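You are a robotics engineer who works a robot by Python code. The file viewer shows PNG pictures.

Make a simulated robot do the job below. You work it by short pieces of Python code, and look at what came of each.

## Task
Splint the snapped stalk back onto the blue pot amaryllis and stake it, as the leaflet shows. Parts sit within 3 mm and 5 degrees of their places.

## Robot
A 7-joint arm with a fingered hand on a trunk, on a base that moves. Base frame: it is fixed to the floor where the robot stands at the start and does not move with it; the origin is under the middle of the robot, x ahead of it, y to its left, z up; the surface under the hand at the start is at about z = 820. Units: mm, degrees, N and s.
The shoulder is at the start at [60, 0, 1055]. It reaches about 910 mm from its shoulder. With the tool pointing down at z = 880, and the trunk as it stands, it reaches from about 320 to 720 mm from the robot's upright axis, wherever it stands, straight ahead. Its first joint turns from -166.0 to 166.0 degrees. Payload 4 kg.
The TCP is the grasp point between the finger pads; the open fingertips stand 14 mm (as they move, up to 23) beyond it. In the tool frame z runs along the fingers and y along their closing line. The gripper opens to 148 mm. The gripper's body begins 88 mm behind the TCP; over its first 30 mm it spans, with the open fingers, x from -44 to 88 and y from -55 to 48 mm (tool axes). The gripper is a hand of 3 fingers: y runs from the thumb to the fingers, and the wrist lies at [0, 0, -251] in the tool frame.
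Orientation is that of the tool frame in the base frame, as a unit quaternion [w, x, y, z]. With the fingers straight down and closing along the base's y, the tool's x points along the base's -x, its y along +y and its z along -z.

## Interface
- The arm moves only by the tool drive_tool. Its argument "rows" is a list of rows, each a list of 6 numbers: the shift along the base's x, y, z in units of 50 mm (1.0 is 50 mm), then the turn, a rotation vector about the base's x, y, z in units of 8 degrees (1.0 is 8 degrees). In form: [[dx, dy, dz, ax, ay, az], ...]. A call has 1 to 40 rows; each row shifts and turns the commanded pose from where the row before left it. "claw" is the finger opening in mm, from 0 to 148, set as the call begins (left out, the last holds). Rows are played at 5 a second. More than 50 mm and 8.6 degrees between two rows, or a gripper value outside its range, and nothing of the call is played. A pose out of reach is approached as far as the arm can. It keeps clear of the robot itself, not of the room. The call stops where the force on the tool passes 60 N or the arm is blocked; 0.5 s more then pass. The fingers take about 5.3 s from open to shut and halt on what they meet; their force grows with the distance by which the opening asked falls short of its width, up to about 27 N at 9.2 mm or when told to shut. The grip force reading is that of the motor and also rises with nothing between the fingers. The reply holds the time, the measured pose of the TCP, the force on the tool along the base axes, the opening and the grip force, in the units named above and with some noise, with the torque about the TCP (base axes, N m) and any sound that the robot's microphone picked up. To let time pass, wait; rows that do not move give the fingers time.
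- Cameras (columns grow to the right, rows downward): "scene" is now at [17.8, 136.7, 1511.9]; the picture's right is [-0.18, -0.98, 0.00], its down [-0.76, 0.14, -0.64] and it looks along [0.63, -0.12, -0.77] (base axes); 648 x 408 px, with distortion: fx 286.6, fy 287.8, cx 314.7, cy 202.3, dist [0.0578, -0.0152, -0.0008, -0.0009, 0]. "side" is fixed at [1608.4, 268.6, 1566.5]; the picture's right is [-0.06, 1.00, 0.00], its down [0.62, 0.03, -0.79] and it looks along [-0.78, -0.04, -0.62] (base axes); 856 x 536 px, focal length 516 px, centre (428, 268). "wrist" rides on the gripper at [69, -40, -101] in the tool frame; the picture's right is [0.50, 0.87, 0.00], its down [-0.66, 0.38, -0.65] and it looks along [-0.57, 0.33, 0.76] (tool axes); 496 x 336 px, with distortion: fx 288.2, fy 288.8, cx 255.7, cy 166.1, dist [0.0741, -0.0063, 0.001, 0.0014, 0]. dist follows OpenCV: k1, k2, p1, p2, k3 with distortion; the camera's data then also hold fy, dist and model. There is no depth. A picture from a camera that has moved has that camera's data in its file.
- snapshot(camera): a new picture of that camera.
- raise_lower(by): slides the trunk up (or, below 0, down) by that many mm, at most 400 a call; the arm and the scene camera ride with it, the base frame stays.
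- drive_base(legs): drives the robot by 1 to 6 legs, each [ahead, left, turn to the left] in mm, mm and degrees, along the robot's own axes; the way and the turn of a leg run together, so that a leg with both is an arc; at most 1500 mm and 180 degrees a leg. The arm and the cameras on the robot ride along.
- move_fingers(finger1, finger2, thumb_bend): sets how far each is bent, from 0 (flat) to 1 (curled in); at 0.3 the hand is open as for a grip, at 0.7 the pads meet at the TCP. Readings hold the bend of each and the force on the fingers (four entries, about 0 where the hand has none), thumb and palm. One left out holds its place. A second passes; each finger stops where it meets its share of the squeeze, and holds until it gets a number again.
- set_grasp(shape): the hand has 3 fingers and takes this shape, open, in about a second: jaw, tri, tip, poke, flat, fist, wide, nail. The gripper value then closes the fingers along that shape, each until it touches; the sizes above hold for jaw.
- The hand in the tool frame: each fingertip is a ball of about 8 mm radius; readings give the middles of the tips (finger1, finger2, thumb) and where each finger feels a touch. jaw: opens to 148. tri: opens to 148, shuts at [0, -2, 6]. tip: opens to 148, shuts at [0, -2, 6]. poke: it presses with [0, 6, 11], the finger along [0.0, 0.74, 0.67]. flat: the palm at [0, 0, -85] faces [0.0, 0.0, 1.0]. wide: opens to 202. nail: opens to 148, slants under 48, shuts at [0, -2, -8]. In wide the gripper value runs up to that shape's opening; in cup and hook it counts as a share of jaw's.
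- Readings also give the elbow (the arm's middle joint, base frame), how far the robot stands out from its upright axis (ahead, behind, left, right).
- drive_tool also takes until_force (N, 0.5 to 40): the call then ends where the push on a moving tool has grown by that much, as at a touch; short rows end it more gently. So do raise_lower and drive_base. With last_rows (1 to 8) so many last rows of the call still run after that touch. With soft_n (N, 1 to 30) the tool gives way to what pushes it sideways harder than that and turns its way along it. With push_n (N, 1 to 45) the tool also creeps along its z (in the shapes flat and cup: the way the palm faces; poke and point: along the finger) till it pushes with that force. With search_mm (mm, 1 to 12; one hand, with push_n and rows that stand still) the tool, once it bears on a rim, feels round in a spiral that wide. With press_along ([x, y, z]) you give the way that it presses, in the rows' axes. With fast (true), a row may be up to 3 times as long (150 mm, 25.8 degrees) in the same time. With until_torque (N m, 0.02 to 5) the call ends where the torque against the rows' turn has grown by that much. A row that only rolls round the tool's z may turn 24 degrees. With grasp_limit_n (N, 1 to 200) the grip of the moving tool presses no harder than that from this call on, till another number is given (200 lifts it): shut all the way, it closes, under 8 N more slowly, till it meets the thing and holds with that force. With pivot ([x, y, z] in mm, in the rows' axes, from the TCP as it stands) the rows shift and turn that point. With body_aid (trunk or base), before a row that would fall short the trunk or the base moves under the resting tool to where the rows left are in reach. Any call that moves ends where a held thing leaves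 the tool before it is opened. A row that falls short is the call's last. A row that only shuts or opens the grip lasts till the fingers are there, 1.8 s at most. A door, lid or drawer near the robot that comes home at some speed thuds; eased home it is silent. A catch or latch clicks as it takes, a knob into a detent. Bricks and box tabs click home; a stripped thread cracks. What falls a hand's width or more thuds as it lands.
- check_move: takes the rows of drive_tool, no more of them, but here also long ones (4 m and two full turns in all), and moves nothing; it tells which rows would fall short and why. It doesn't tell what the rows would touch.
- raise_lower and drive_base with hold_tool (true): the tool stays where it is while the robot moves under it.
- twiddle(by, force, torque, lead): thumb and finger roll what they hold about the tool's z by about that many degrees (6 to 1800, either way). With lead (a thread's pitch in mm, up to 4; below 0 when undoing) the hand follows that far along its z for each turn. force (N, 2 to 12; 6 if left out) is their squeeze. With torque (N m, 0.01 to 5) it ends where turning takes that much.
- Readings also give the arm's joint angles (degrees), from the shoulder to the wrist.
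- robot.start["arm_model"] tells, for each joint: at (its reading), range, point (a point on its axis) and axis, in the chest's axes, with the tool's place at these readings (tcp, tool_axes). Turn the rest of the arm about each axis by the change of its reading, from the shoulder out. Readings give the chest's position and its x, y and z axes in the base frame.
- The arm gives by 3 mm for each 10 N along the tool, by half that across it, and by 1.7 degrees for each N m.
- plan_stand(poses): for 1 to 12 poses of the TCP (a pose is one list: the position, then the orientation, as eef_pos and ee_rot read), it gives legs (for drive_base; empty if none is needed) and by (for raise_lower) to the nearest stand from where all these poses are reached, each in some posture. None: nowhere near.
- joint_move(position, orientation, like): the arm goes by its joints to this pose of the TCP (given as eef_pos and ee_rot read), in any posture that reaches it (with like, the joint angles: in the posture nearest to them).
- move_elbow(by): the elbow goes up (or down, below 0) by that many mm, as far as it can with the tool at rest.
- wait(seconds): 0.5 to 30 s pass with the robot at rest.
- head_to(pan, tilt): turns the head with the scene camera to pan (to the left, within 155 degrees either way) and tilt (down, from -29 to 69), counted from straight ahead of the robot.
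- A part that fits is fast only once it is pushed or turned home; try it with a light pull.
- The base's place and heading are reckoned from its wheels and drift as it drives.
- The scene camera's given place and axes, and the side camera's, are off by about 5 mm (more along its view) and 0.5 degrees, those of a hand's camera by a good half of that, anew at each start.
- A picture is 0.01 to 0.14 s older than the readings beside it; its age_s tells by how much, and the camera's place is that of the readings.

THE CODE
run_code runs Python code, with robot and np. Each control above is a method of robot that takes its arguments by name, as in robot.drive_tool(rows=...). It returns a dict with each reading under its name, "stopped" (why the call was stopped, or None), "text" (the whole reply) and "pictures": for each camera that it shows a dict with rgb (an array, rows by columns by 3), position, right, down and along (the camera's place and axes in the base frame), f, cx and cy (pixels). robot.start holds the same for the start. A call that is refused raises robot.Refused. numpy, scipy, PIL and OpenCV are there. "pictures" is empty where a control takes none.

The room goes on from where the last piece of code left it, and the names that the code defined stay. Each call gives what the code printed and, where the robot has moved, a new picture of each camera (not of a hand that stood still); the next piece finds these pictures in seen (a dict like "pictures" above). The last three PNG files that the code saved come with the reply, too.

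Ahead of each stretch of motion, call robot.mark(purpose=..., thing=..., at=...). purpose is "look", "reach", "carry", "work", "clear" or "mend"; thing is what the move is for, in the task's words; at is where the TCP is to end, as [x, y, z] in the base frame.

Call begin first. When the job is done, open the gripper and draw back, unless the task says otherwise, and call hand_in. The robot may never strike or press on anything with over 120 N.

Request:
begin()

```text
The code runs in /workdir/runs/start0.
clock: 0.0
eef_pos: [389.8, 68.4, 1211.5]
ee_rot: [0.001, -0.001, 1.0, 0.0]
contact_force: [0.1, 1.2, -0.2]
ft_torque: [-0.03, 0.02, -0.03]
grip_width: 147.8
grip_force: 0.0
shape: jaw
bend: [0.3, 0.3, 0.3]
finger forces: [0.1, 0.0, 0.0, 0.0, 0.0, 0.1]
fingertips: [[71.8, 40.6, 6.0], [-70.8, 40.9, 5.6], [-0.6, -81.9, 6.0]]
joint angles: [-18.9, -3.0, -6.7, 87.2, -0.4, 95.7, -77.9]
elbow: [75.9, 2.3, 1391.7]
trunk travel left (down, up): [-490.0, 100.0]
robot x, y, heading: [2.2, -4.1, -0.1]
stands out: [473.0, 285.0, 324.0, 261.0]
chest position: [0.9, -0.0, 1055.1]
chest axes: [[1.0, 0.0, 0.0], [0.0, 1.0, -0.0001], [0.0, 0.0001, 1.0]]
head pan, tilt: [-10.5, 50.2]
at 0 s; pictures: scene, wrist, side
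```

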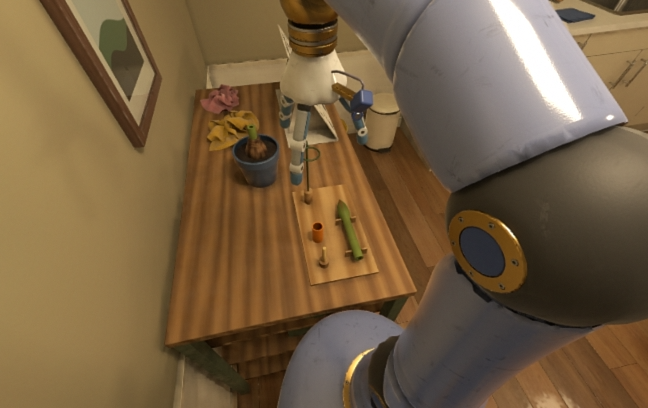

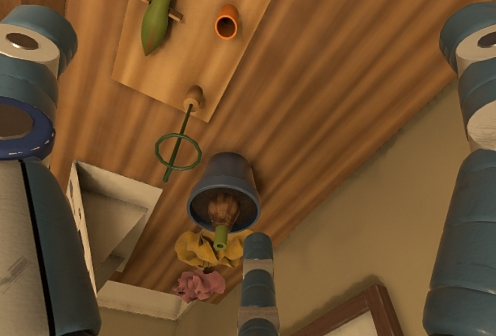

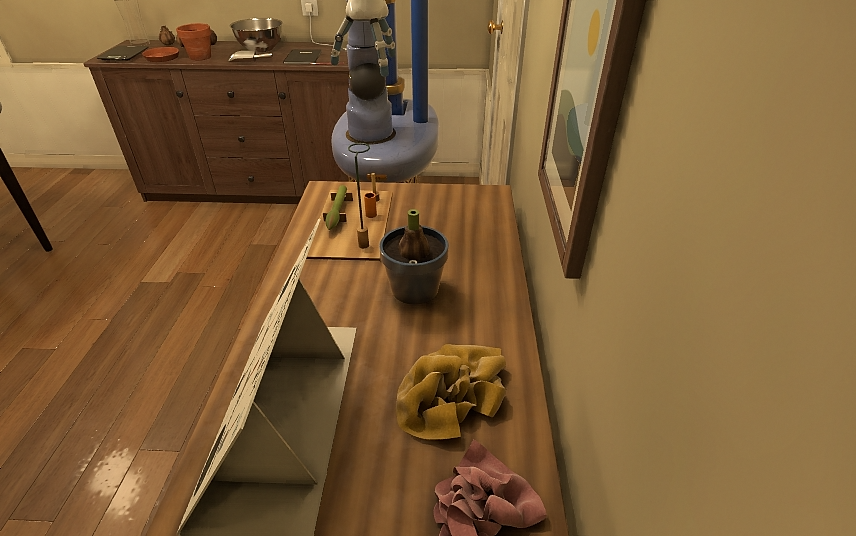

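```python
import cv2, os, json
from PIL import Image
print(os.getcwd(), os.listdir('.'))
print({k:v for k,v in robot.start.items() if k not in('pictures',)})
P=robot.start['pictures']
for k,v in P.items():
    print(k,{a:b for a,b in v.items() if a!='rgb'})
def crop(pic,box,s,name):
    im=Image.fromarray(pic['rgb'] if isinstance(pic,dict) else pic).crop(box)
    im=im.resize((im.width*s,im.height*s),Image.BICUBIC); im.save(name)
crop(P['scene'],(190,10,410,300),4,'a.png')
crop(P['side'],(280,120,480,320),5,'b.png')
crop(P['wrist'],(50,0,330,320),4,'c.png')
```

```text
/workdir/runs/start0 ['now.json', '.link', '.new', '.mark', '.shown', 'printed.txt', 'pics']
{'stopped': None, 'text': 'clock: 0.0\neef_pos: [389.8, 68.4, 1211.5]\nee_rot: [0.001, -0.001, 1.0, 0.0]\ncontact_force: [0.1, 1.2, -0.2]\nft_torque: [-0.03, 0.02, -0.03]\ngrip_width: 147.8\ngrip_force: 0.0\nshape: jaw\nbend: [0.3, 0.3, 0.3]\nfinger forces: [0.1, 0.0, 0.0, 0.0, 0.0, 0.1]\nfingertips: [[71.8, 40.6, 6.0], [-70.8, 40.9, 5.6], [-0.6, -81.9, 6.0]]\njoint angles: [-18.9, -3.0, -6.7, 87.2, -0.4, 95.7, -77.9]\nelbow: [75.9, 2.3, 1391.7]\ntrunk travel left (down, up): [-490.0, 100.0]\nrobot x, y, heading: [2.2, -4.1, -0.1]\nstands out: [473.0, 285.0, 324.0, 261.0]\nchest position: [0.9, -0.0, 1055.1]\nchest axes: [[1.0, 0.0, 0.0], [0.0, 1.0, -0.0001], [0.0, 0.0001, 1.0]]\nhead pan, tilt: [-10.5, 50.2]', 'clock': 0.0, 'eef_pos': [389.8, 68.4, 1211.5], 'ee_rot': [0.001, -0.001, 1.0, 0.0], 'contact_force': [0.1, 1.2, -0.2], 'ft_torque': [-0.03, 0.02, -0.03], 'grip_width': 147.8, 'grip_force': 0.0, 'shape': 'jaw', 'bend': [0.3, 0.3, 0.3], 'finger forces': [0.1, 0.0, 0.0, 0.0, 0.0, 0.1], 'fingertips': [[71.8, 40.6, 6.0], [-70.8, 40.9, 5.6], [-0.6, -81.9, 6.0]], 'joint angles': [-18.9, -3.0, -6.7, 87.2, -0.4, 95.7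, -77.9], 'elbow': [75.9, 2.3, 1391.7], 'trunk travel left (down, up)': [-490.0, 100.0], 'robot x, y, heading': [2.2, -4.1, -0.1], 'stands out': [473.0, 285.0, 324.0, 261.0], 'chest position': [0.9, -0.0, 1055.1], 'chest axes': [[1.0, 0.0, 0.0], [0.0, 1.0, -0.0001], [0.0, 0.0001, 1.0]], 'head pan, tilt': [-10.5, 50.2], 'arm_model': {'at': [-18.89, -3.05, -6.7, 87.18, -0.36, 95.75, -77.94], 'range': [[-164.0, 164.0], [-84.0, 118.0], [-147.0, 147.0], [2.0, 147.0], [-164.0, 164.0], [-115.0, 115.0], [-172.0, 172.0]], 'point': [[60.0, -0.1, -161.7], [60.0, -0.1, 0.2], [54.9, -1.8, 101.0], [78.7, 1.8, 338.2], [175.7, 22.5, 385.1], [389.6, 68.5, 407.6], [389.7, 68.6, 337.6]], 'axis': [[0.0, 0.0001, -1.0], [-0.3237, 0.9462, 0.0001], [-0.0503, -0.0173, 0.9986], [-0.2113, 0.9774, 0.0063], [0.9725, 0.2095, 0.102], [-0.2107, 0.9776, 0.0], [0.0018, 0.0004, -1.0]], 'slides': [False, False, False, False, False, False, False], 'tcp': [390.0, 68.7, 156.9], 'tool_axes': [[-1.0, -0.0018, -0.0018], [-0.0018, 1.0, 0.0004], [0.0018, 0.0004, -1.0]]}}
scene {'position': array([  17.8,  136.7, 1511.9]), 'right': array([-1.824e-01, -9.832e-01,  1.000e-04]), 'down': array([-0.7551,  0.14  , -0.6405]), 'along': array([ 0.6297, -0.1169, -0.768 ]), 'f': 286.6, 'cx': 314.7, 'cy': 202.3, 'fy': 287.8, 'dist': array([ 0.0578, -0.0152, -0.0008, -0.0009,  0.    ]), 'model': 'radial', 'age_s': 0.113}
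wrist {'position': array([ 321.9,   28.1, 1311.7]), 'right': array([-5.019e-01,  8.649e-01, -3.000e-04]), 'down': array([0.6535, 0.3794, 0.655 ]), 'along': array([ 0.5666,  0.3285, -0.7557]), 'f': 288.2, 'cx': 255.7, 'cy': 166.1, 'fy': 288.8, 'dist': array([ 0.0741, -0.0063,  0.001 ,  0.0014,  0.    ]), 'model': 'radial', 'age_s': 0.117}
side {'position': array([1608.4,  268.6, 1566.5]), 'right': array([-0.0554,  0.9985,  0.    ]), 'down': array([ 0.6181,  0.0343, -0.7854]), 'along': array([-0.7842, -0.0435, -0.619 ]), 'f': 516.0, 'cx': 428.0, 'cy': 268.0, 'age_s': 0.122}
at 0 s; pictures: a.png, b.png, c.png
```

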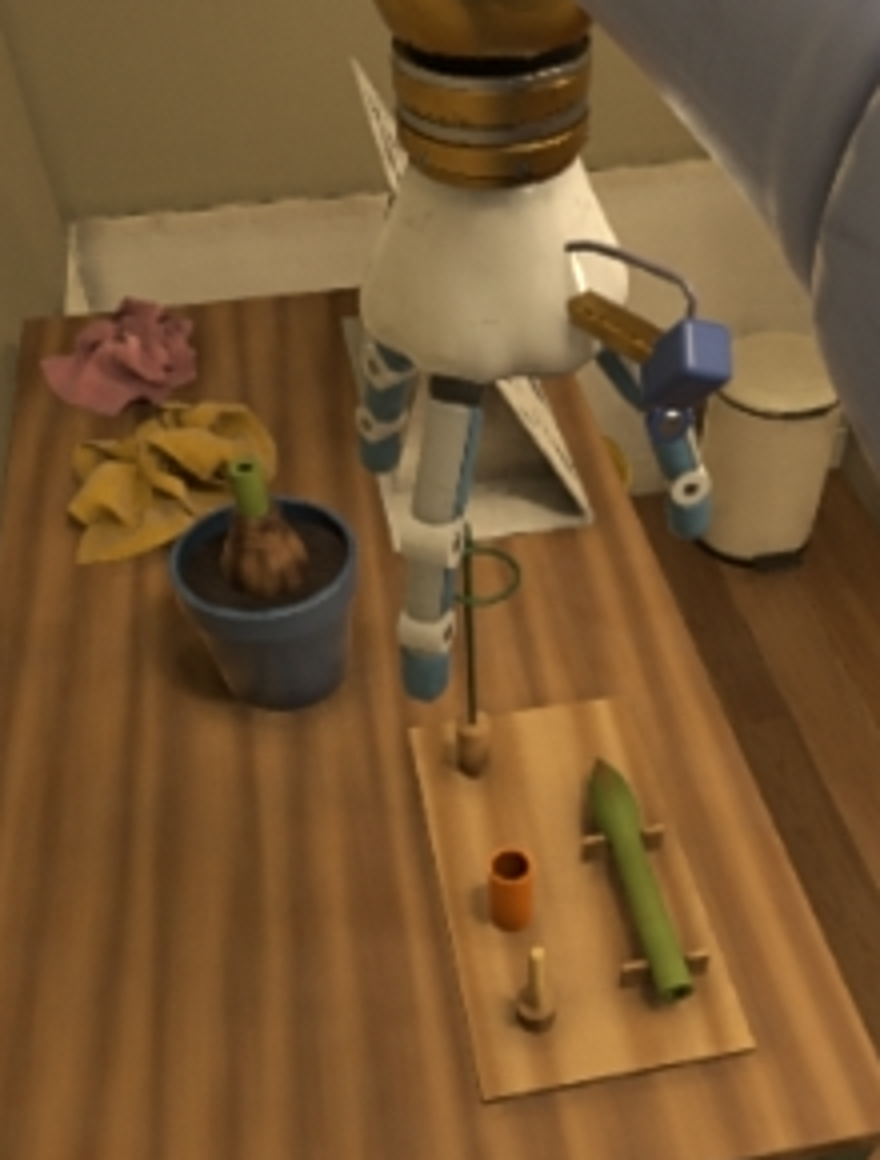

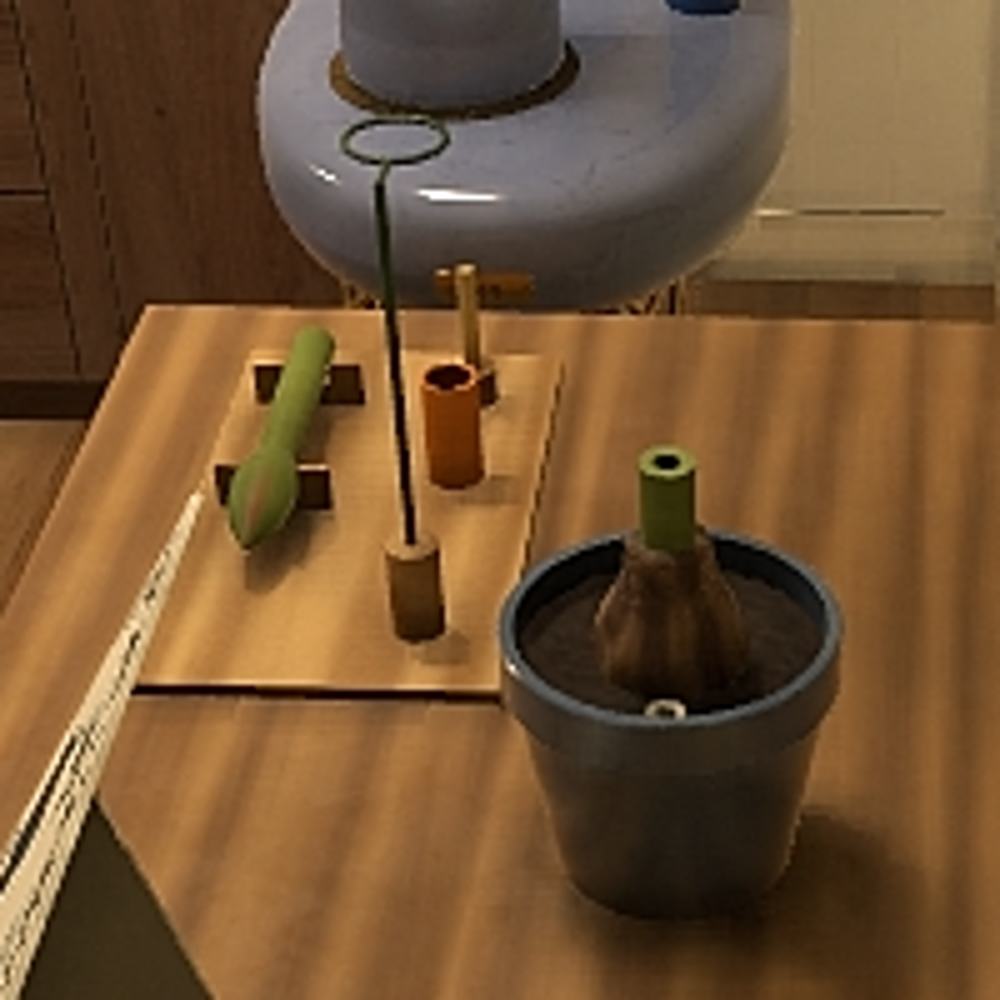

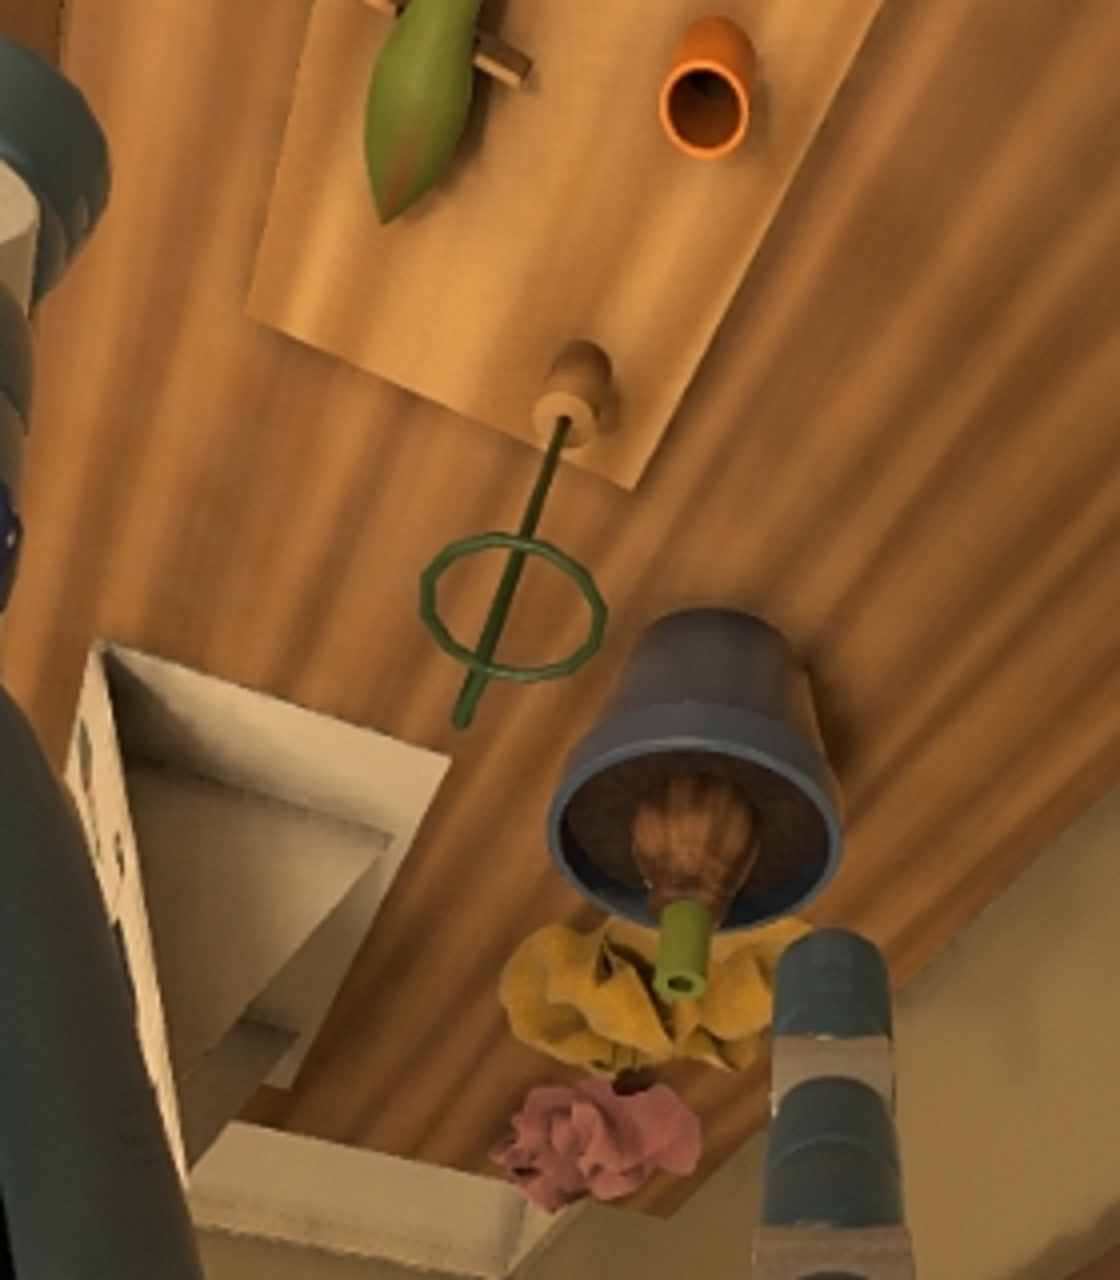

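```python
from scipy.spatial.transform import Rotation as Rot
from scipy.optimize import least_squares
np.set_printoptions(precision=2,suppress=True,linewidth=160)
def KD(p):
    K=np.array([[p['f'],0,p['cx']],[0,p.get('fy',p['f']),p['cy']],[0,0,1.]])
    D=np.array(p.get('dist',np.zeros(5)),float)
    return K,D
def RC(p):
    R=np.array([p['right'],p['down'],p['along']],float).T
    U,_,V=np.linalg.svd(R); return U@V
def ray(p,uv):
    K,D=KD(p)
    n=cv2.undistortPoints(np.array([[uv]],float),K,D)[0,0]
    d=RC(p)@np.array([n[0],n[1],1.]); return np.array(p['position'],float),d/np.linalg.norm(d)
def proj(p,X):
    K,D=KD(p); X=np.atleast_2d(np.array(X,float))
    c=(X-np.array(p['position']))@RC(p)
    return cv2.projectPoints(c,np.zeros(3),np.zeros(3),K,D)[0][:,0,:].squeeze()
def onz(p,uv,z):
    o,d=ray(p,uv); return o+d*(z-o[2])/d[2]
def tri(obs):
    A=np.zeros((3,3));b=np.zeros(3);rs=[ray(p,uv) for p,uv in obs]
    for o,d in rs:
        M=np.eye(3)-np.outer(d,d);A+=M;b+=M@o
    X=np.linalg.solve(A,b)
    return X,np.array([np.linalg.norm(np.cross(X-o,d)) for o,d in rs])
S0,D0,W0=P['scene'],P['side'],P['wrist']
fa=lambda x,y:(190+x/4-.5,10+y/4-.5)
fb=lambda x,y:(280+x/5-.5,120+y/5-.5)
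fc=lambda x,y:(50+x/4-.5,y/4-.5)
pts={'stump':[(244,465),(667,461),(680,984)],'sleeve':[(511,863),(449,377),(705,108)],'stakebase':[(473,722),(412,547),(565,421)],
'staketop':[(468,526),(381,181),(461,722)],'ring':[(487,575),(395,140),(513,607)],'budtip':[(601,758),(245,548),(385,223)],
'boardFL':[(410,731),None,(634,489)],'boardFR':[(610,698),None,(246,316)],'boardNL':[(484,1100),(563,357),None],'pin':[(537,951),(465,268),None],
'stalkend':[(679,992),(315,338),None],'potrim':[(263,555),(671,625),(695,835)],'leaf_top':[(353,58),(198,492),None]}
for k,v in pts.items():
    obs=[(p,f(*u)) for p,f,u in zip((S0,D0,W0),(fa,fb,fc),v) if u]
    print(k,*tri(obs))
for uv in [(309,181),(510,185),(567,535),(165,535),(356,328),(180,528),(315,535)]:
    print(uv,onz(D0,uv,820))
for uv in [(166,343),(416,290),(196,89),(290,146),(338,140),(276,90)]:
    print(uv,onz(S0,uv,820))
print(onz(D0,fb(665,711),915),onz(D0,fb(665,711),925))
```

```text
stump [ 733.45  190.93 1018.25] [1.14 1.18 2.14]
sleeve [447.41  50.91 886.76] [3.42 1.33 3.25]
stakebase [588.58  53.25 874.69] [2.49 0.6  2.43]
staketop [ 582.66   53.39 1062.22] [1.16 0.4  0.82]
ring [ 536.34   51.06 1060.29] [2.94 1.31 1.8 ]
budtip [557.49 -37.97 849.92] [3.31 1.08 2.4 ]
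boardFL [624.77  97.78 838.22] [1.21 1.21]
boardFR [641.11 -75.17 823.95] [4.53 4.53]
boardNL [319.25  92.74 825.5 ] [1.4 1.4]
pin [370.04  49.63 907.68] [0.7 0.7]
stalkend [355.06 -40.94 854.07] [1.5 1.5]
potrim [732.23 190.32 936.68] [1.86 0.48 1.96]
leaf_top [1001.46   74.15 1173.04] [7.03 7.03]
(309, 181) [ 265.09 -160.27  820.  ]
(510, 185) [256.25 434.74 820.  ]
(567, 535) [1259.47  445.66  820.  ]
(165, 535) [1290.89 -120.64  820.  ]
(356, 328) [867.95  80.66 820.  ]
(180, 528) [1280.21 -103.72  820.  ]
(315, 535) [1279.17   90.66  820.  ]
(166, 343) [250.66 424.99 820.  ]
(416, 290) [ 261.15 -164.73  820.  ]
(196, 89) [1341.35  440.74  820.  ]
(290, 146) [870.56  72.4  820.  ]
(338, 140) [ 872.32 -112.5   820.  ]
(276, 90) [1274.5    83.97  820.  ]
[763.79 189.58 915.  ] [776.75 190.79 925.  ]
at 0 s; pictures: none, as the robot has not moved
```

```python
def snap(cam,n=6):
    ps=[robot.snapshot(camera=cam) for i in range(n)]
    p=dict(ps[-1]['pictures'][cam])
    p['rgb']=np.mean([q['pictures'][cam]['rgb'].astype(float) for q in ps],0).round().astype(np.uint8)
    for k in('position','right','down','along'): p[k]=np.mean([q['pictures'][cam][k] for q in ps],0)
    if 'eef_pos' in ps[-1]:
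        p['tcp']=np.mean([q['eef_pos'] for q in ps],0)
        p['R']=Rot.from_quat([np.roll(q['ee_rot'],-1) for q in ps]).mean().as_matrix()
        p['tips']=np.mean([q['fingertips'] for q in ps],0)
    p['r']={k:v for k,v in ps[-1].items() if k!='pictures'}
    return p
D0=snap('side');S0=snap('scene');W0=snap('wrist')
print(D0['r'])
crop(D0,(160,200,380,536),4,'a.png')
crop(S0,(250,10,360,160),7,'b.png')
crop(D0,(315,135,455,310),7,'c.png')
```

```text
{'stopped': None, 'text': 'taken', 'taken': ''}
at 0 s; pictures: a.png, b.png, c.png
```

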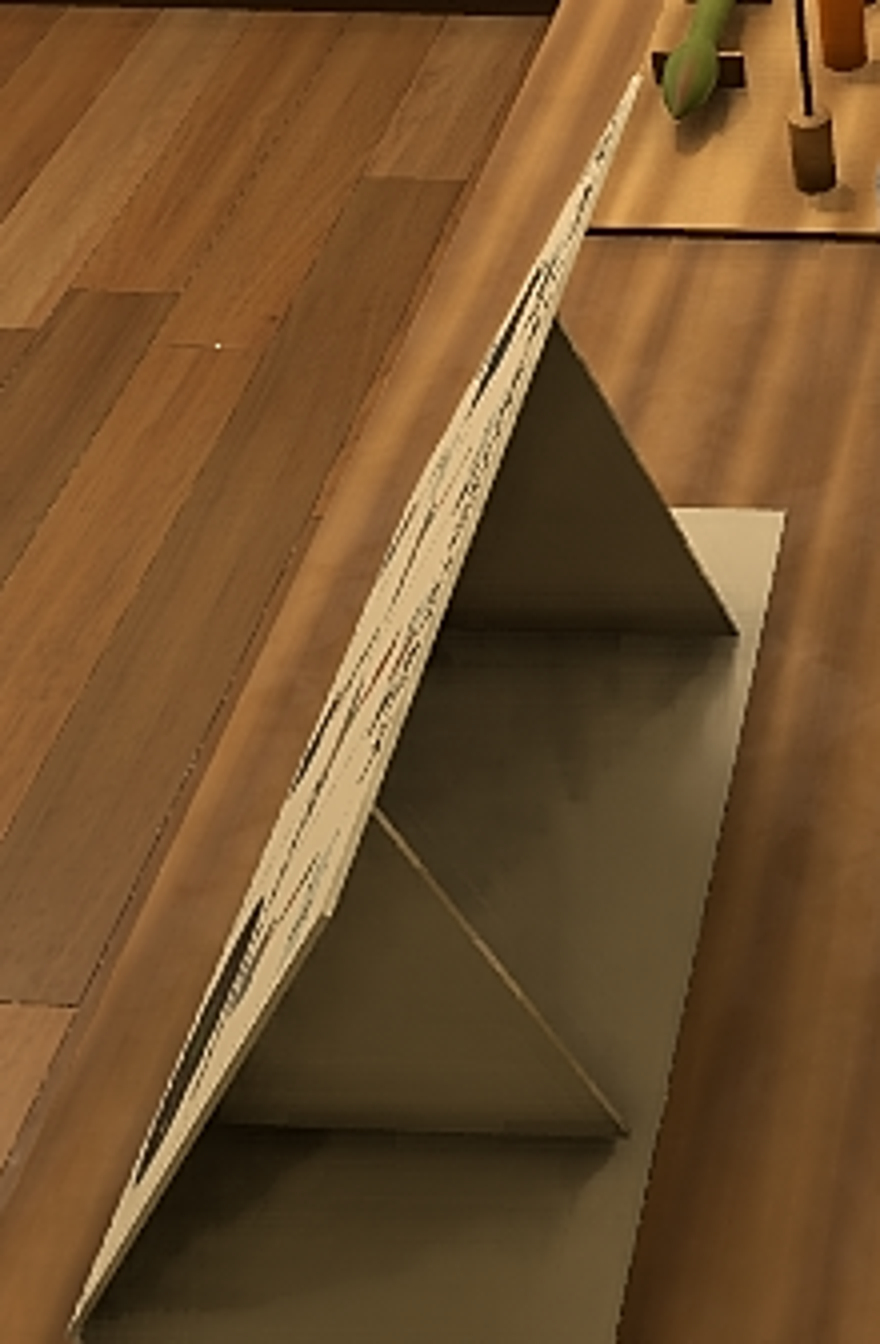

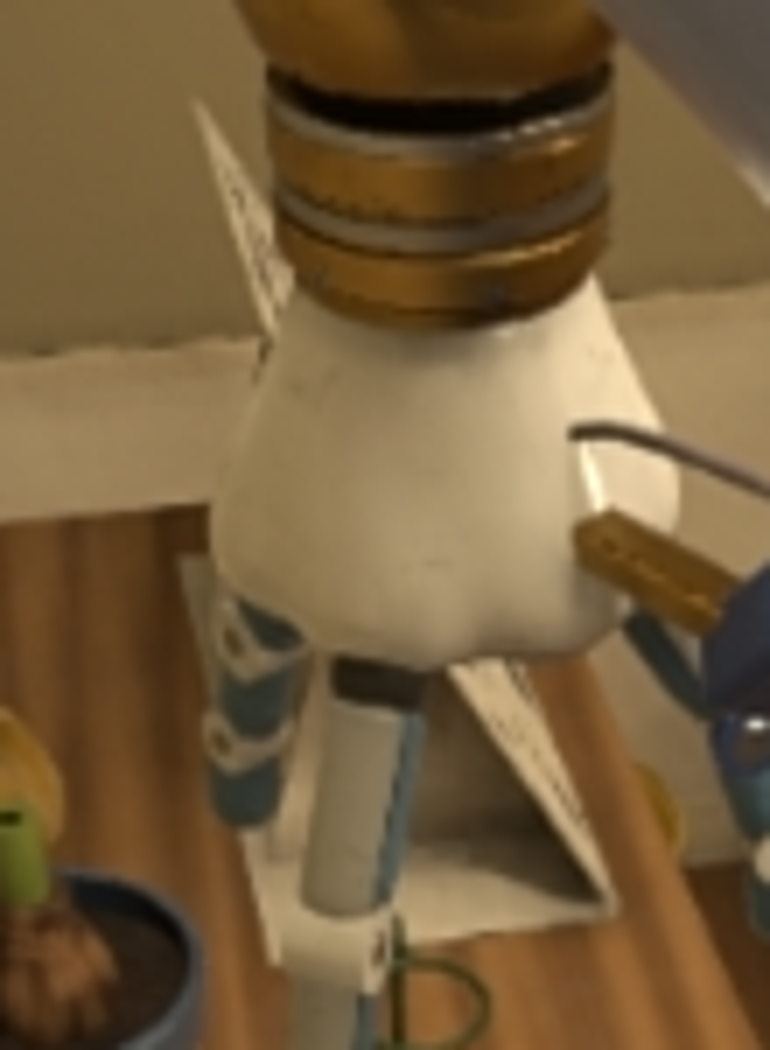

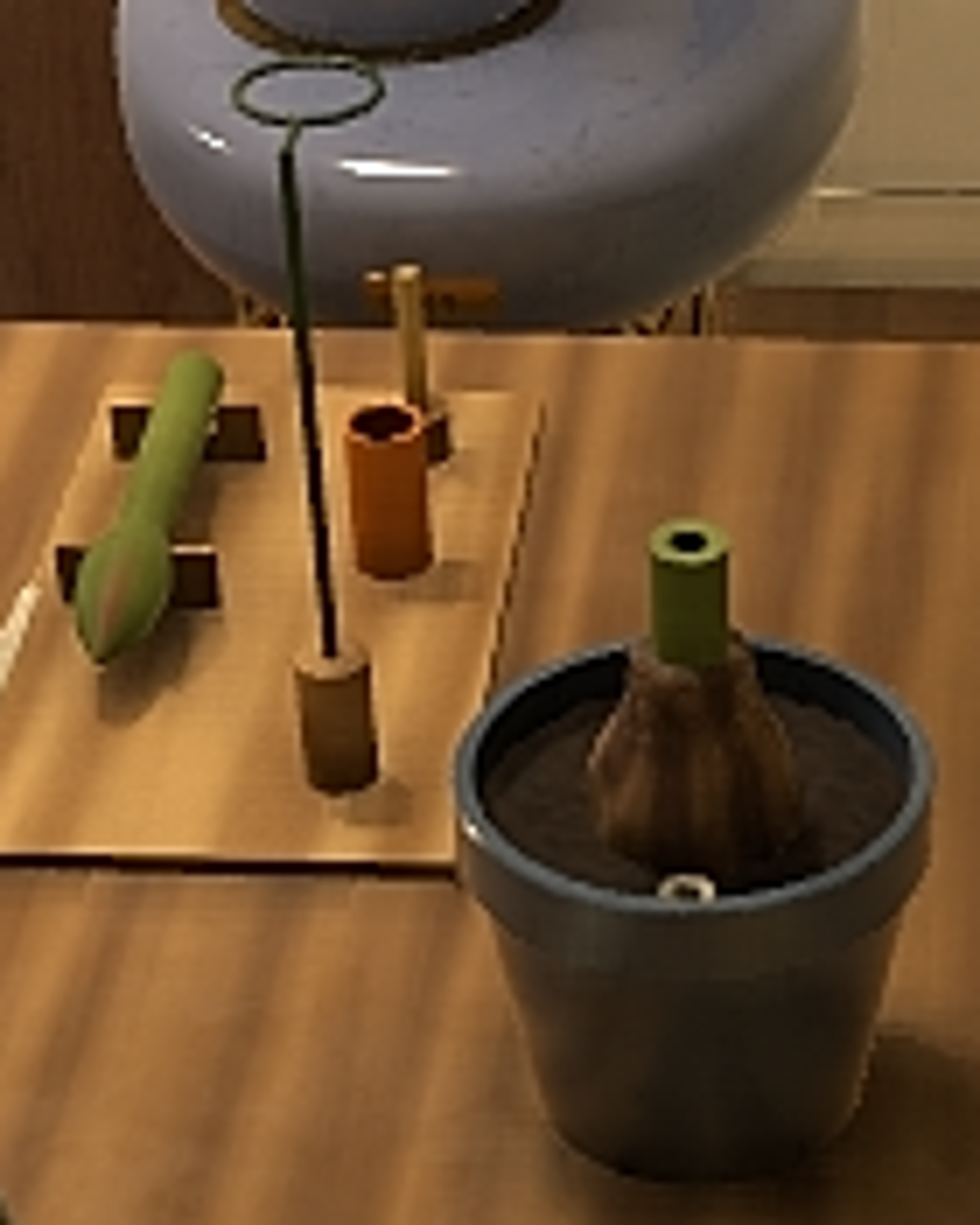

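```python
print(tri([(D0,(242,428)),(S0,(277,23.5))]))
o,d=ray(D0,(319.5,217.5));print(o+d*(870-o[0])/d[0])
AM=robot.start['arm_model']
q0=np.array(AM['at']);JP=np.array(AM['point']);JA=np.array(AM['axis']);JA/=np.linalg.norm(JA,axis=1)[:,None];JR=np.array(AM['range'])
T0=np.array(AM['tcp']);RT0=np.array(AM['tool_axes']).T
def fk(q,chest=(0.9,0,1055.1),pts=False):
    R=np.eye(3);t=np.zeros(3);L=[]
    for i in range(7):
        L.append(R@JP[i]+t+chest)
        Ri=Rot.from_rotvec(JA[i]*np.radians(q[i]-q0[i])).as_matrix()
        t=t+R@(JP[i]-Ri@JP[i]);R=R@Ri
    if pts: return np.array(L)
    return R@T0+t+chest,R@RT0
def ik(p,R,qs,chest=(0.9,0,1055.1),w=0.02):
    qs=np.clip(qs,JR[:,0]+.1,JR[:,1]-.1)
    def f(q):
        a,B=fk(q,chest);return np.r_[a-p,np.degrees(Rot.from_matrix(B@R.T).as_rotvec())*3,w*(q-qs)]
    s=least_squares(f,qs,bounds=(JR[:,0],JR[:,1]));return s.x,np.linalg.norm(s.fun[:6])
def q2R(q): return Rot.from_quat(np.roll(q,-1)).as_matrix()
def R2q(R): return np.roll(Rot.from_matrix(R).as_quat(),1)
last=robot.start
Rs=q2R(last['ee_rot']);ps=np.array(last['eef_pos'])
CT=Rs.T@(W0['position']-ps);CR=Rs.T@RC(W0);print(CT,CR)
def rows_between(p0,R0,p1,R1,step=45,ang=7.5,ease=True):
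    dp=np.array(p1,float)-p0;rv=np.degrees(Rot.from_matrix(R1@R0.T).as_rotvec())
    n=max(1,int(np.ceil(max(np.linalg.norm(dp)/step,np.linalg.norm(rv)/ang))))
    return [list(np.r_[dp/50/n,rv/8/n]) for i in range(n)]
def lookpose(c,t,roll):
    z=np.array(t,float)-c;z/=np.linalg.norm(z);x=np.cross(z,[0,0,1.]);x/=np.linalg.norm(x);y=np.cross(z,x)
    Rc=np.c_[x,y,z]@Rot.from_euler('z',roll,degrees=True).as_matrix()
    R=Rc@CR.T;return np.array(c)-R@CT,R
for c in [(820,-270,1170),(800,-300,1170)]:
  for roll in range(-180,180,30):
    p,R=lookpose(c,(1040,-30,1010),roll)
    q,e=ik(p,R,q0)
    print(c,roll,p,R[:,2],round(np.degrees(Rot.from_matrix(R@Rs.T).magnitude())),q.round(),round(e,1))
```

```text
(array([1286.24,   49.01, 1080.77]), array([1.46, 1.46]))
[ 870.     40.96 1085.93]
[  67.78  -40.16 -100.34] [[ 0.5  -0.66 -0.57]
 [ 0.87  0.38  0.33]
 [-0.   -0.65  0.76]]
(820, -270, 1170) -180 [ 894.91 -187.09 1108.44] [ 0.26  0.29 -0.92] 29 [  19.   66.    8.   13.   14.   62. -123.] 111.4
(820, -270, 1170) -150 [ 893.15 -184.75 1109.52] [ 0.05  0.54 -0.84] 33 [  23.   67.   14.   13.   22.   68. -100.] 146.3
(820, -270, 1170) -120 [ 892.49 -182.67 1111.75] [-0.06  0.78 -0.63] 55 [ 27.  70.  17.  13.  37.  71. -75.] 165.9
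(820, -270, 1170) -90 [ 893.12 -181.4  1114.52] [-0.02  0.94 -0.33] 83 [ 31.  75.  31.  13.  44.  71. -48.] 163.8
(820, -270, 1170) -60 [ 894.87 -181.28 1117.1 ] [ 0.14  0.99 -0.04] 111 [ 33.  81.  40.  13.  51.  68. -22.] 140.9
(820, -270, 1170) -30 [ 897.26 -182.34 1118.79] [0.39 0.91 0.17] 140 [32. 84. 44. 13. 59. 63. -1.] 104.2
(820, -270, 1170) 0 [ 899.65 -184.3  1119.15] [0.65 0.71 0.25] 169 [31. 85. 46. 13. 63. 55. 20.] 61.3
(820, -270, 1170) 30 [ 901.41 -186.64 1118.07] [0.87 0.46 0.17] 161 [  21.   83.  -35.   13.  -41.  -53. -134.] 19.0
(820, -270, 1170) 60 [ 902.06 -188.72 1115.84] [ 0.97  0.22 -0.04] 132 [  15.   67.  -23.   37.  -59.  -43. -113.] 0.0
(820, -270, 1170) 90 [ 901.43 -189.99 1113.07] [ 0.94  0.06 -0.33] 103 [  36.   80.   98.   36.  -87.   32. -172.] 3.2
(820, -270, 1170) 120 [ 899.69 -190.11 1110.49] [ 0.78  0.01 -0.63] 75 [  18.   68.   11.   13.    6.   44. -167.] 26.1
(820, -270, 1170) 150 [ 897.3  -189.05 1108.8 ] [ 0.53  0.1  -0.84] 48 [  17.   66.    7.   13.    8.   54. -143.] 69.0
(800, -300, 1170) -180 [ 875.2  -214.19 1112.94] [ 0.28  0.32 -0.9 ] 31 [  22.   65.   11.   13.   14.   64. -126.] 105.2
(800, -300, 1170) -150 [ 873.37 -211.91 1114.04] [ 0.06  0.56 -0.82] 34 [  26.   66.   15.   13.   23.   70. -103.] 141.7
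(800, -300, 1170) -120 [ 872.63 -209.91 1116.31] [-0.05  0.79 -0.61] 56 [ 31.  70.  21.  13.  35.  74. -77.] 163.3
(800, -300, 1170) -90 [ 873.17 -208.71 1119.13] [-0.03  0.95 -0.31] 83 [ 34.  75.  30.  13.  47.  75. -49.] 162.9
(800, -300, 1170) -60 [ 874.84 -208.64 1121.76] [ 0.12  0.99 -0.01] 111 [ 35.  81.  37.  13.  57.  72. -23.] 140.7
(800, -300, 1170) -30 [ 877.2  -209.72 1123.49] [0.37 0.91 0.21] 140 [35. 84. 45. 13. 60. 66. -1.] 103.9
(800, -300, 1170) 0 [ 879.62 -211.65 1123.85] [0.64 0.72 0.29] 169 [34. 86. 47. 13. 63. 59. 20.] 60.5
(800, -300, 1170) 30 [ 881.44 -213.92 1122.75] [0.86 0.47 0.21] 162 [  24.   83.  -34.   13.  -40.  -58. -134.] 17.4
(800, -300, 1170) 60 [ 882.18 -215.93 1120.48] [ 0.97  0.24 -0.01] 133 [  19.   65.  -21.   41.  -58.  -48. -116.] 0.0
(800, -300, 1170) 90 [ 881.65 -217.12 1117.66] [ 0.95  0.08 -0.31] 104 [ 12.  60. -31.  40. -85. -38. -62.] 0.1
(800, -300, 1170) 120 [ 879.97 -217.19 1115.03] [ 0.8   0.04 -0.6 ] 76 [  21.   67.   13.   13.    9.   47. -171.] 18.6
(800, -300, 1170) 150 [ 877.61 -216.12 1113.3 ] [ 0.55  0.13 -0.82] 50 [  21.   65.   10.   13.    9.   56. -146.] 61.8
at 0 s; pictures: none, as the robot has not moved
```

```python
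im=D0['rgb'].copy();im2=S0['rgb'].copy()
path=[(0,0),(0,-150)]+[(290-290*np.cos(a),-150-290*np.sin(a)) for a in np.radians([30,60,90])]+[(480,-440),(680,-440)]
for c in path:
    X=np.array([[c[0]+330*np.cos(a),c[1]+330*np.sin(a),0] for a in np.linspace(0,6.283,40)])
    cv2.polylines(im,[proj(D0,X).astype(np.int32)],False,(0,255,0),1)
Image.fromarray(im).save('a.png')
for uv in [(50,250),(145,201),(297,203),(0,535),(0,350)]: print(uv,onz(D0,uv,0))
for uv in [(378,151),(346,130),(440,180),(600,125)]: print(uv,onz(S0,uv,0))
Rdown=lambda az: np.array([[np.cos(np.radians(az)),np.sin(np.radians(az)),0],[np.sin(np.radians(az)),-np.cos(np.radians(az)),0],[0,0,-1.]]).T
def Rhor(az,up=1):
    z=np.array([np.cos(np.radians(az)),np.sin(np.radians(az)),0]);x=np.array([0,0,up*1.]);return np.c_[x,np.cross(z,x),z]
poses=[[370,50,895,*R2q(Rdown(-90))],[733,190,1095,*R2q(Rdown(-90))],[440,-40,850,*R2q(Rdown(0))],[733,190,1150,*R2q(Rhor(80))],[586,53,1030,*R2q(Rhor(90))],[778,190,1220,*R2q(Rhor(90))]]
print(robot.plan_stand(poses=[[float(a) for a in p] for p in poses])['text'])
B=np.array([680,-440,0.]);RB=Rot.from_euler('z',90,degrees=True).as_matrix()
def ikw(p,R,qs,B=B,RB=RB,h=1055): return ik(RB.T@(np.array(p)-B),RB.T@R,qs,chest=(0,0,h))
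def follow(seq,q,B=B,RB=RB,h=1055):
    for (p0,R0),(p1,R1) in zip(seq[:-1],seq[1:]):
        rv=Rot.from_matrix(R1@R0.T).as_rotvec();em=0
        for t in np.linspace(0,1,13)[1:]:
            q,e=ikw(np.array(p0)*(1-t)+np.array(p1)*t,Rot.from_rotvec(rv*t).as_matrix()@R0,q,B,RB,h);em=max(em,e)
        print(p1,R1[:,2],q.round(),round(em,1))
    return q
p0=B+RB@ps
q=follow([(p0,Rdown(-90)),([370,50,895],Rdown(-90)),([733,190,1095],Rdown(-90)),([440,-40,850],Rdown(0)),([440,-40,1000],Rdown(0)),([600,-40,1200],Rhor(0)),([733,190,1200],Rhor(30)),([733,190,1120],Rhor(45)),([733,190,1120],Rhor(60)),([733,190,1120],Rhor(90))],q0)
q=follow([(p0,Rdown(-90)),([370,50,895],Rdown(-160)),([733,190,1095],Rdown(-200)),([447,50,880],Rdown(-240)),([733,190,1095],Rdown(-270)),([440,-40,850],Rdown(-360))],q0)
```

```text
(50, 250) [ -417.6  -1786.47     0.  ]
(145, 201) [ -918.58 -1535.83     0.  ]
(297, 203) [-945.73 -638.96    0.  ]
(0, 535) [  969.19 -1035.96     0.  ]
(0, 350) [  260.53 -1555.71     0.  ]
(378, 151) [1689.64 -690.54    0.  ]
(346, 130) [2004.48 -507.26    0.  ]
(440, 180) [ 1297.62 -1027.19     0.  ]
(600, 125) [ 1645.82 -2606.3      0.  ]
legs: [[675.0, -450.0, 0.0], [0.0, 0.0, 60.0]]
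by: 100.0
[370, 50, 895] [ 0.  0. -1.] [-35.  39.   1.  84.  -1.  57. -54.] 0.0
[733, 190, 1095] [ 0.  0. -1.] [  4.  42.  -4.  42.   3.  95. -96.] 0.0
[440, -40, 850] [ 0.  0. -1.] [ -20.   29.   19.  114.  -15.   38. -132.] 0.0
[440, -40, 1000] [ 0.  0. -1.] [ -16.   15.   23.  105.   -6.   62. -139.] 0.0
[600, -40, 1200] [1. 0. 0.] [ -70.   30.  -35.   96.  -55.  115. -147.] 0.0
[733, 190, 1200] [0.87 0.5  0.  ] [ -49.   31.  -38.   96.  -82.   67. -148.] 0.0
[733, 190, 1120] [0.71 0.71 0.  ] [ -49.   31.  -39.  115. -104.   57. -121.] 0.0
[733, 190, 1120] [0.5  0.87 0.  ] [ -47.   24.  -40.  126. -132.   54. -105.] 0.0
[733, 190, 1120] [0. 1. 0.] [  76.   71.   96.  133. -164.   57. -172.] 8.2
[370, 50, 895] [ 0.  0. -1.] [-40.  39.  -6.  84.   5.  57.  13.] 0.0
[733, 190, 1095] [ 0.  0. -1.] [ -2.  43. -19.  42.  13.  96.   9.] 0.0
[447, 50, 880] [ 0.  0. -1.] [-45.  36. -22.  96.  17.  51.  76.] 0.0
[733, 190, 1095] [ 0.  0. -1.] [ -7.  45. -32.  42.  22.  97.  76.] 0.0
[440, -40, 850] [ 0.  0. -1.] [-83.  46. -62. 114.  53.  54. 172.] 0.0
at 0 s; pictures: scene, wrist, side, a.png
```

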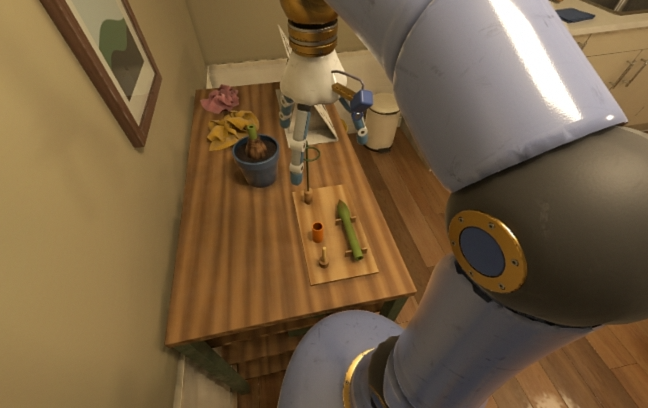

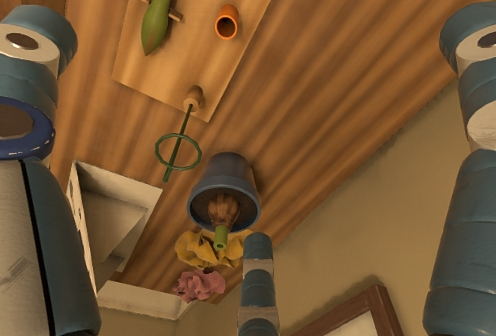

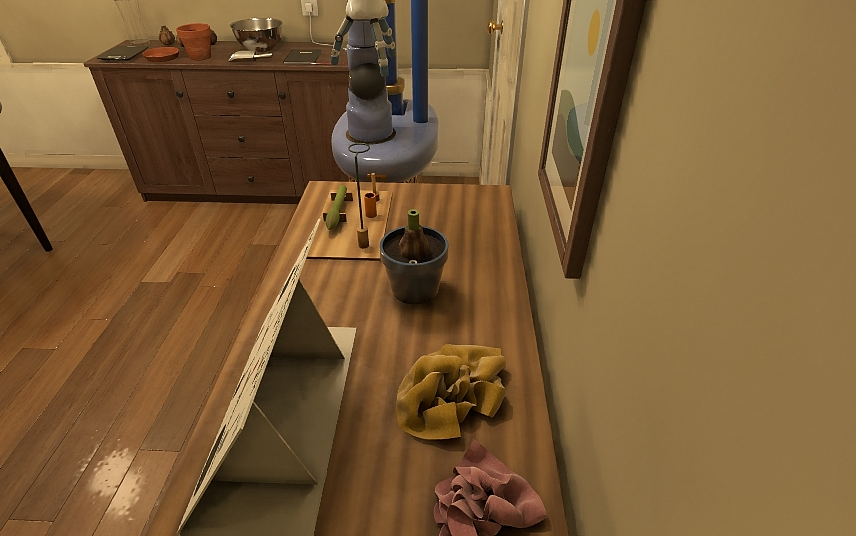

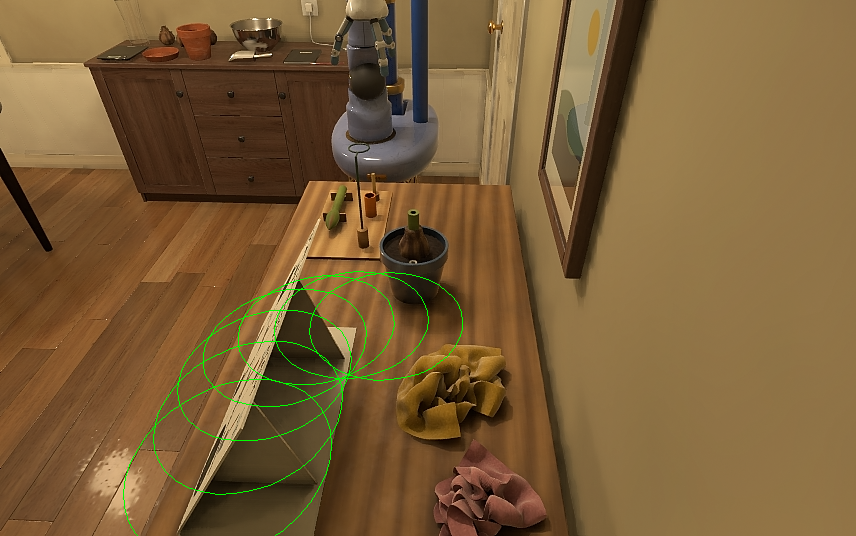

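```python
robot.mark(purpose="reach",thing="amaryllis, its parts and the leaflet, from the table's long side",at=[612,-50,1211])
last=robot.drive_base(legs=[[0,-146,0],[0,-455,90],[0,-395,0]])
print(last['text'])
```

```text
clock: 4.0
eef_pos: [390.4, 4.1, 1211.6]
ee_rot: [0.001, -0.001, 1.0, 0.0]
contact_force: [0.1, 0.6, 0.4]
ft_torque: [0.01, -0.01, 0.02]
grip_width: 147.8
grip_force: 0.0
shape: jaw
bend: [0.3, 0.3, 0.3]
finger forces: [0.0, 0.0, 0.0, 0.0, 0.0, 0.0]
fingertips: [[71.8, 40.6, 6.0], [-70.8, 40.9, 5.6], [-0.6, -81.9, 6.0]]
joint angles: [-18.9, -3.0, -6.7, 87.2, -0.4, 95.7, -77.9]
elbow: [76.6, -65.1, 1394.6]
trunk travel left (down, up): [-490.0, 100.0]
robot x, y, heading: [0.8, -64.0, 0.0]
stands out: [473.0, 285.0, 324.0, 298.0]
chest position: [0.1, -65.0, 1054.6]
chest axes: [[1.0, -0.0001, 0.0], [0.0001, 1.0, -0.0001], [0.0, 0.0001, 1.0]]
head pan, tilt: [-10.5, 50.2]
stops so far: 1
stopped in leg 1: the robot was blocked (the scanner: something stands in the base's way); the commanded pose is now the measured one
at 4 s; pictures: scene, wrist, side
```

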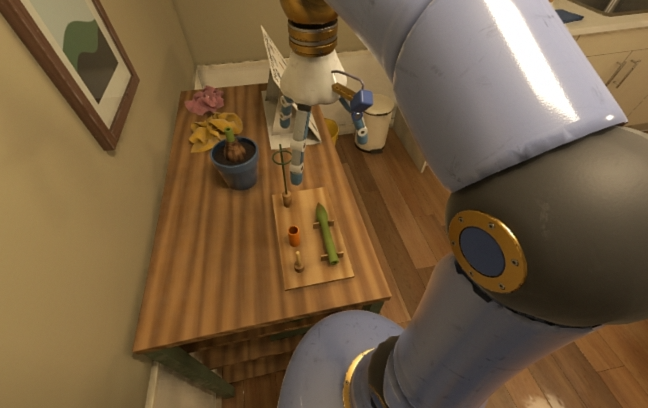

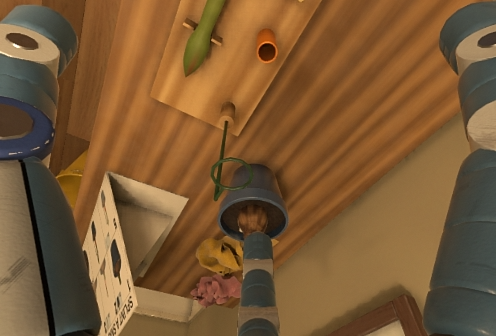

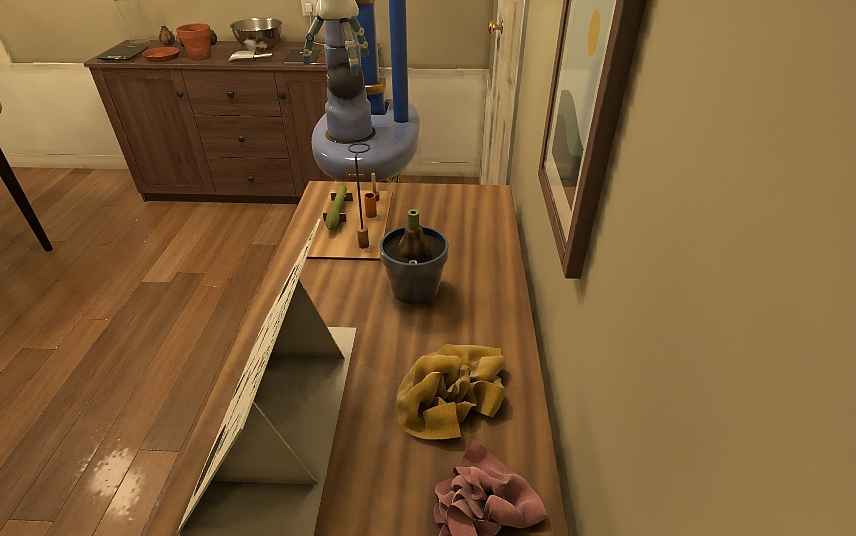

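```python
S1=snap('scene');D1=snap('side');W1=snap('wrist')
def gam(p,g=0.55): return (255*(p['rgb']/255.)**g).astype(np.uint8)
crop(gam(S1),(120,220,648,408),3,'a.png')
crop(gam(S0),(120,220,648,408),3,'b.png')
crop(gam(D1),(200,60,480,330),4,'c.png')
for uv in [(385,305),(405,300),(390,320)]:
    print([onz(S0,uv,z) for z in (700,500,300)])
```

```text
[array([ 277.59, -113.54,  700.  ]), array([ 341.58, -175.18,  500.  ]), array([ 405.58, -236.82,  300.  ])]
[array([ 281.19, -174.29,  700.  ]), array([ 346.07, -250.9 ,  500.  ]), array([ 410.95, -327.51,  300.  ])]
[array([ 236.65, -113.01,  700.  ]), array([ 290.56, -174.52,  500.  ]), array([ 344.47, -236.03,  300.  ])]
at 4 s; pictures: a.png, b.png, c.png
```

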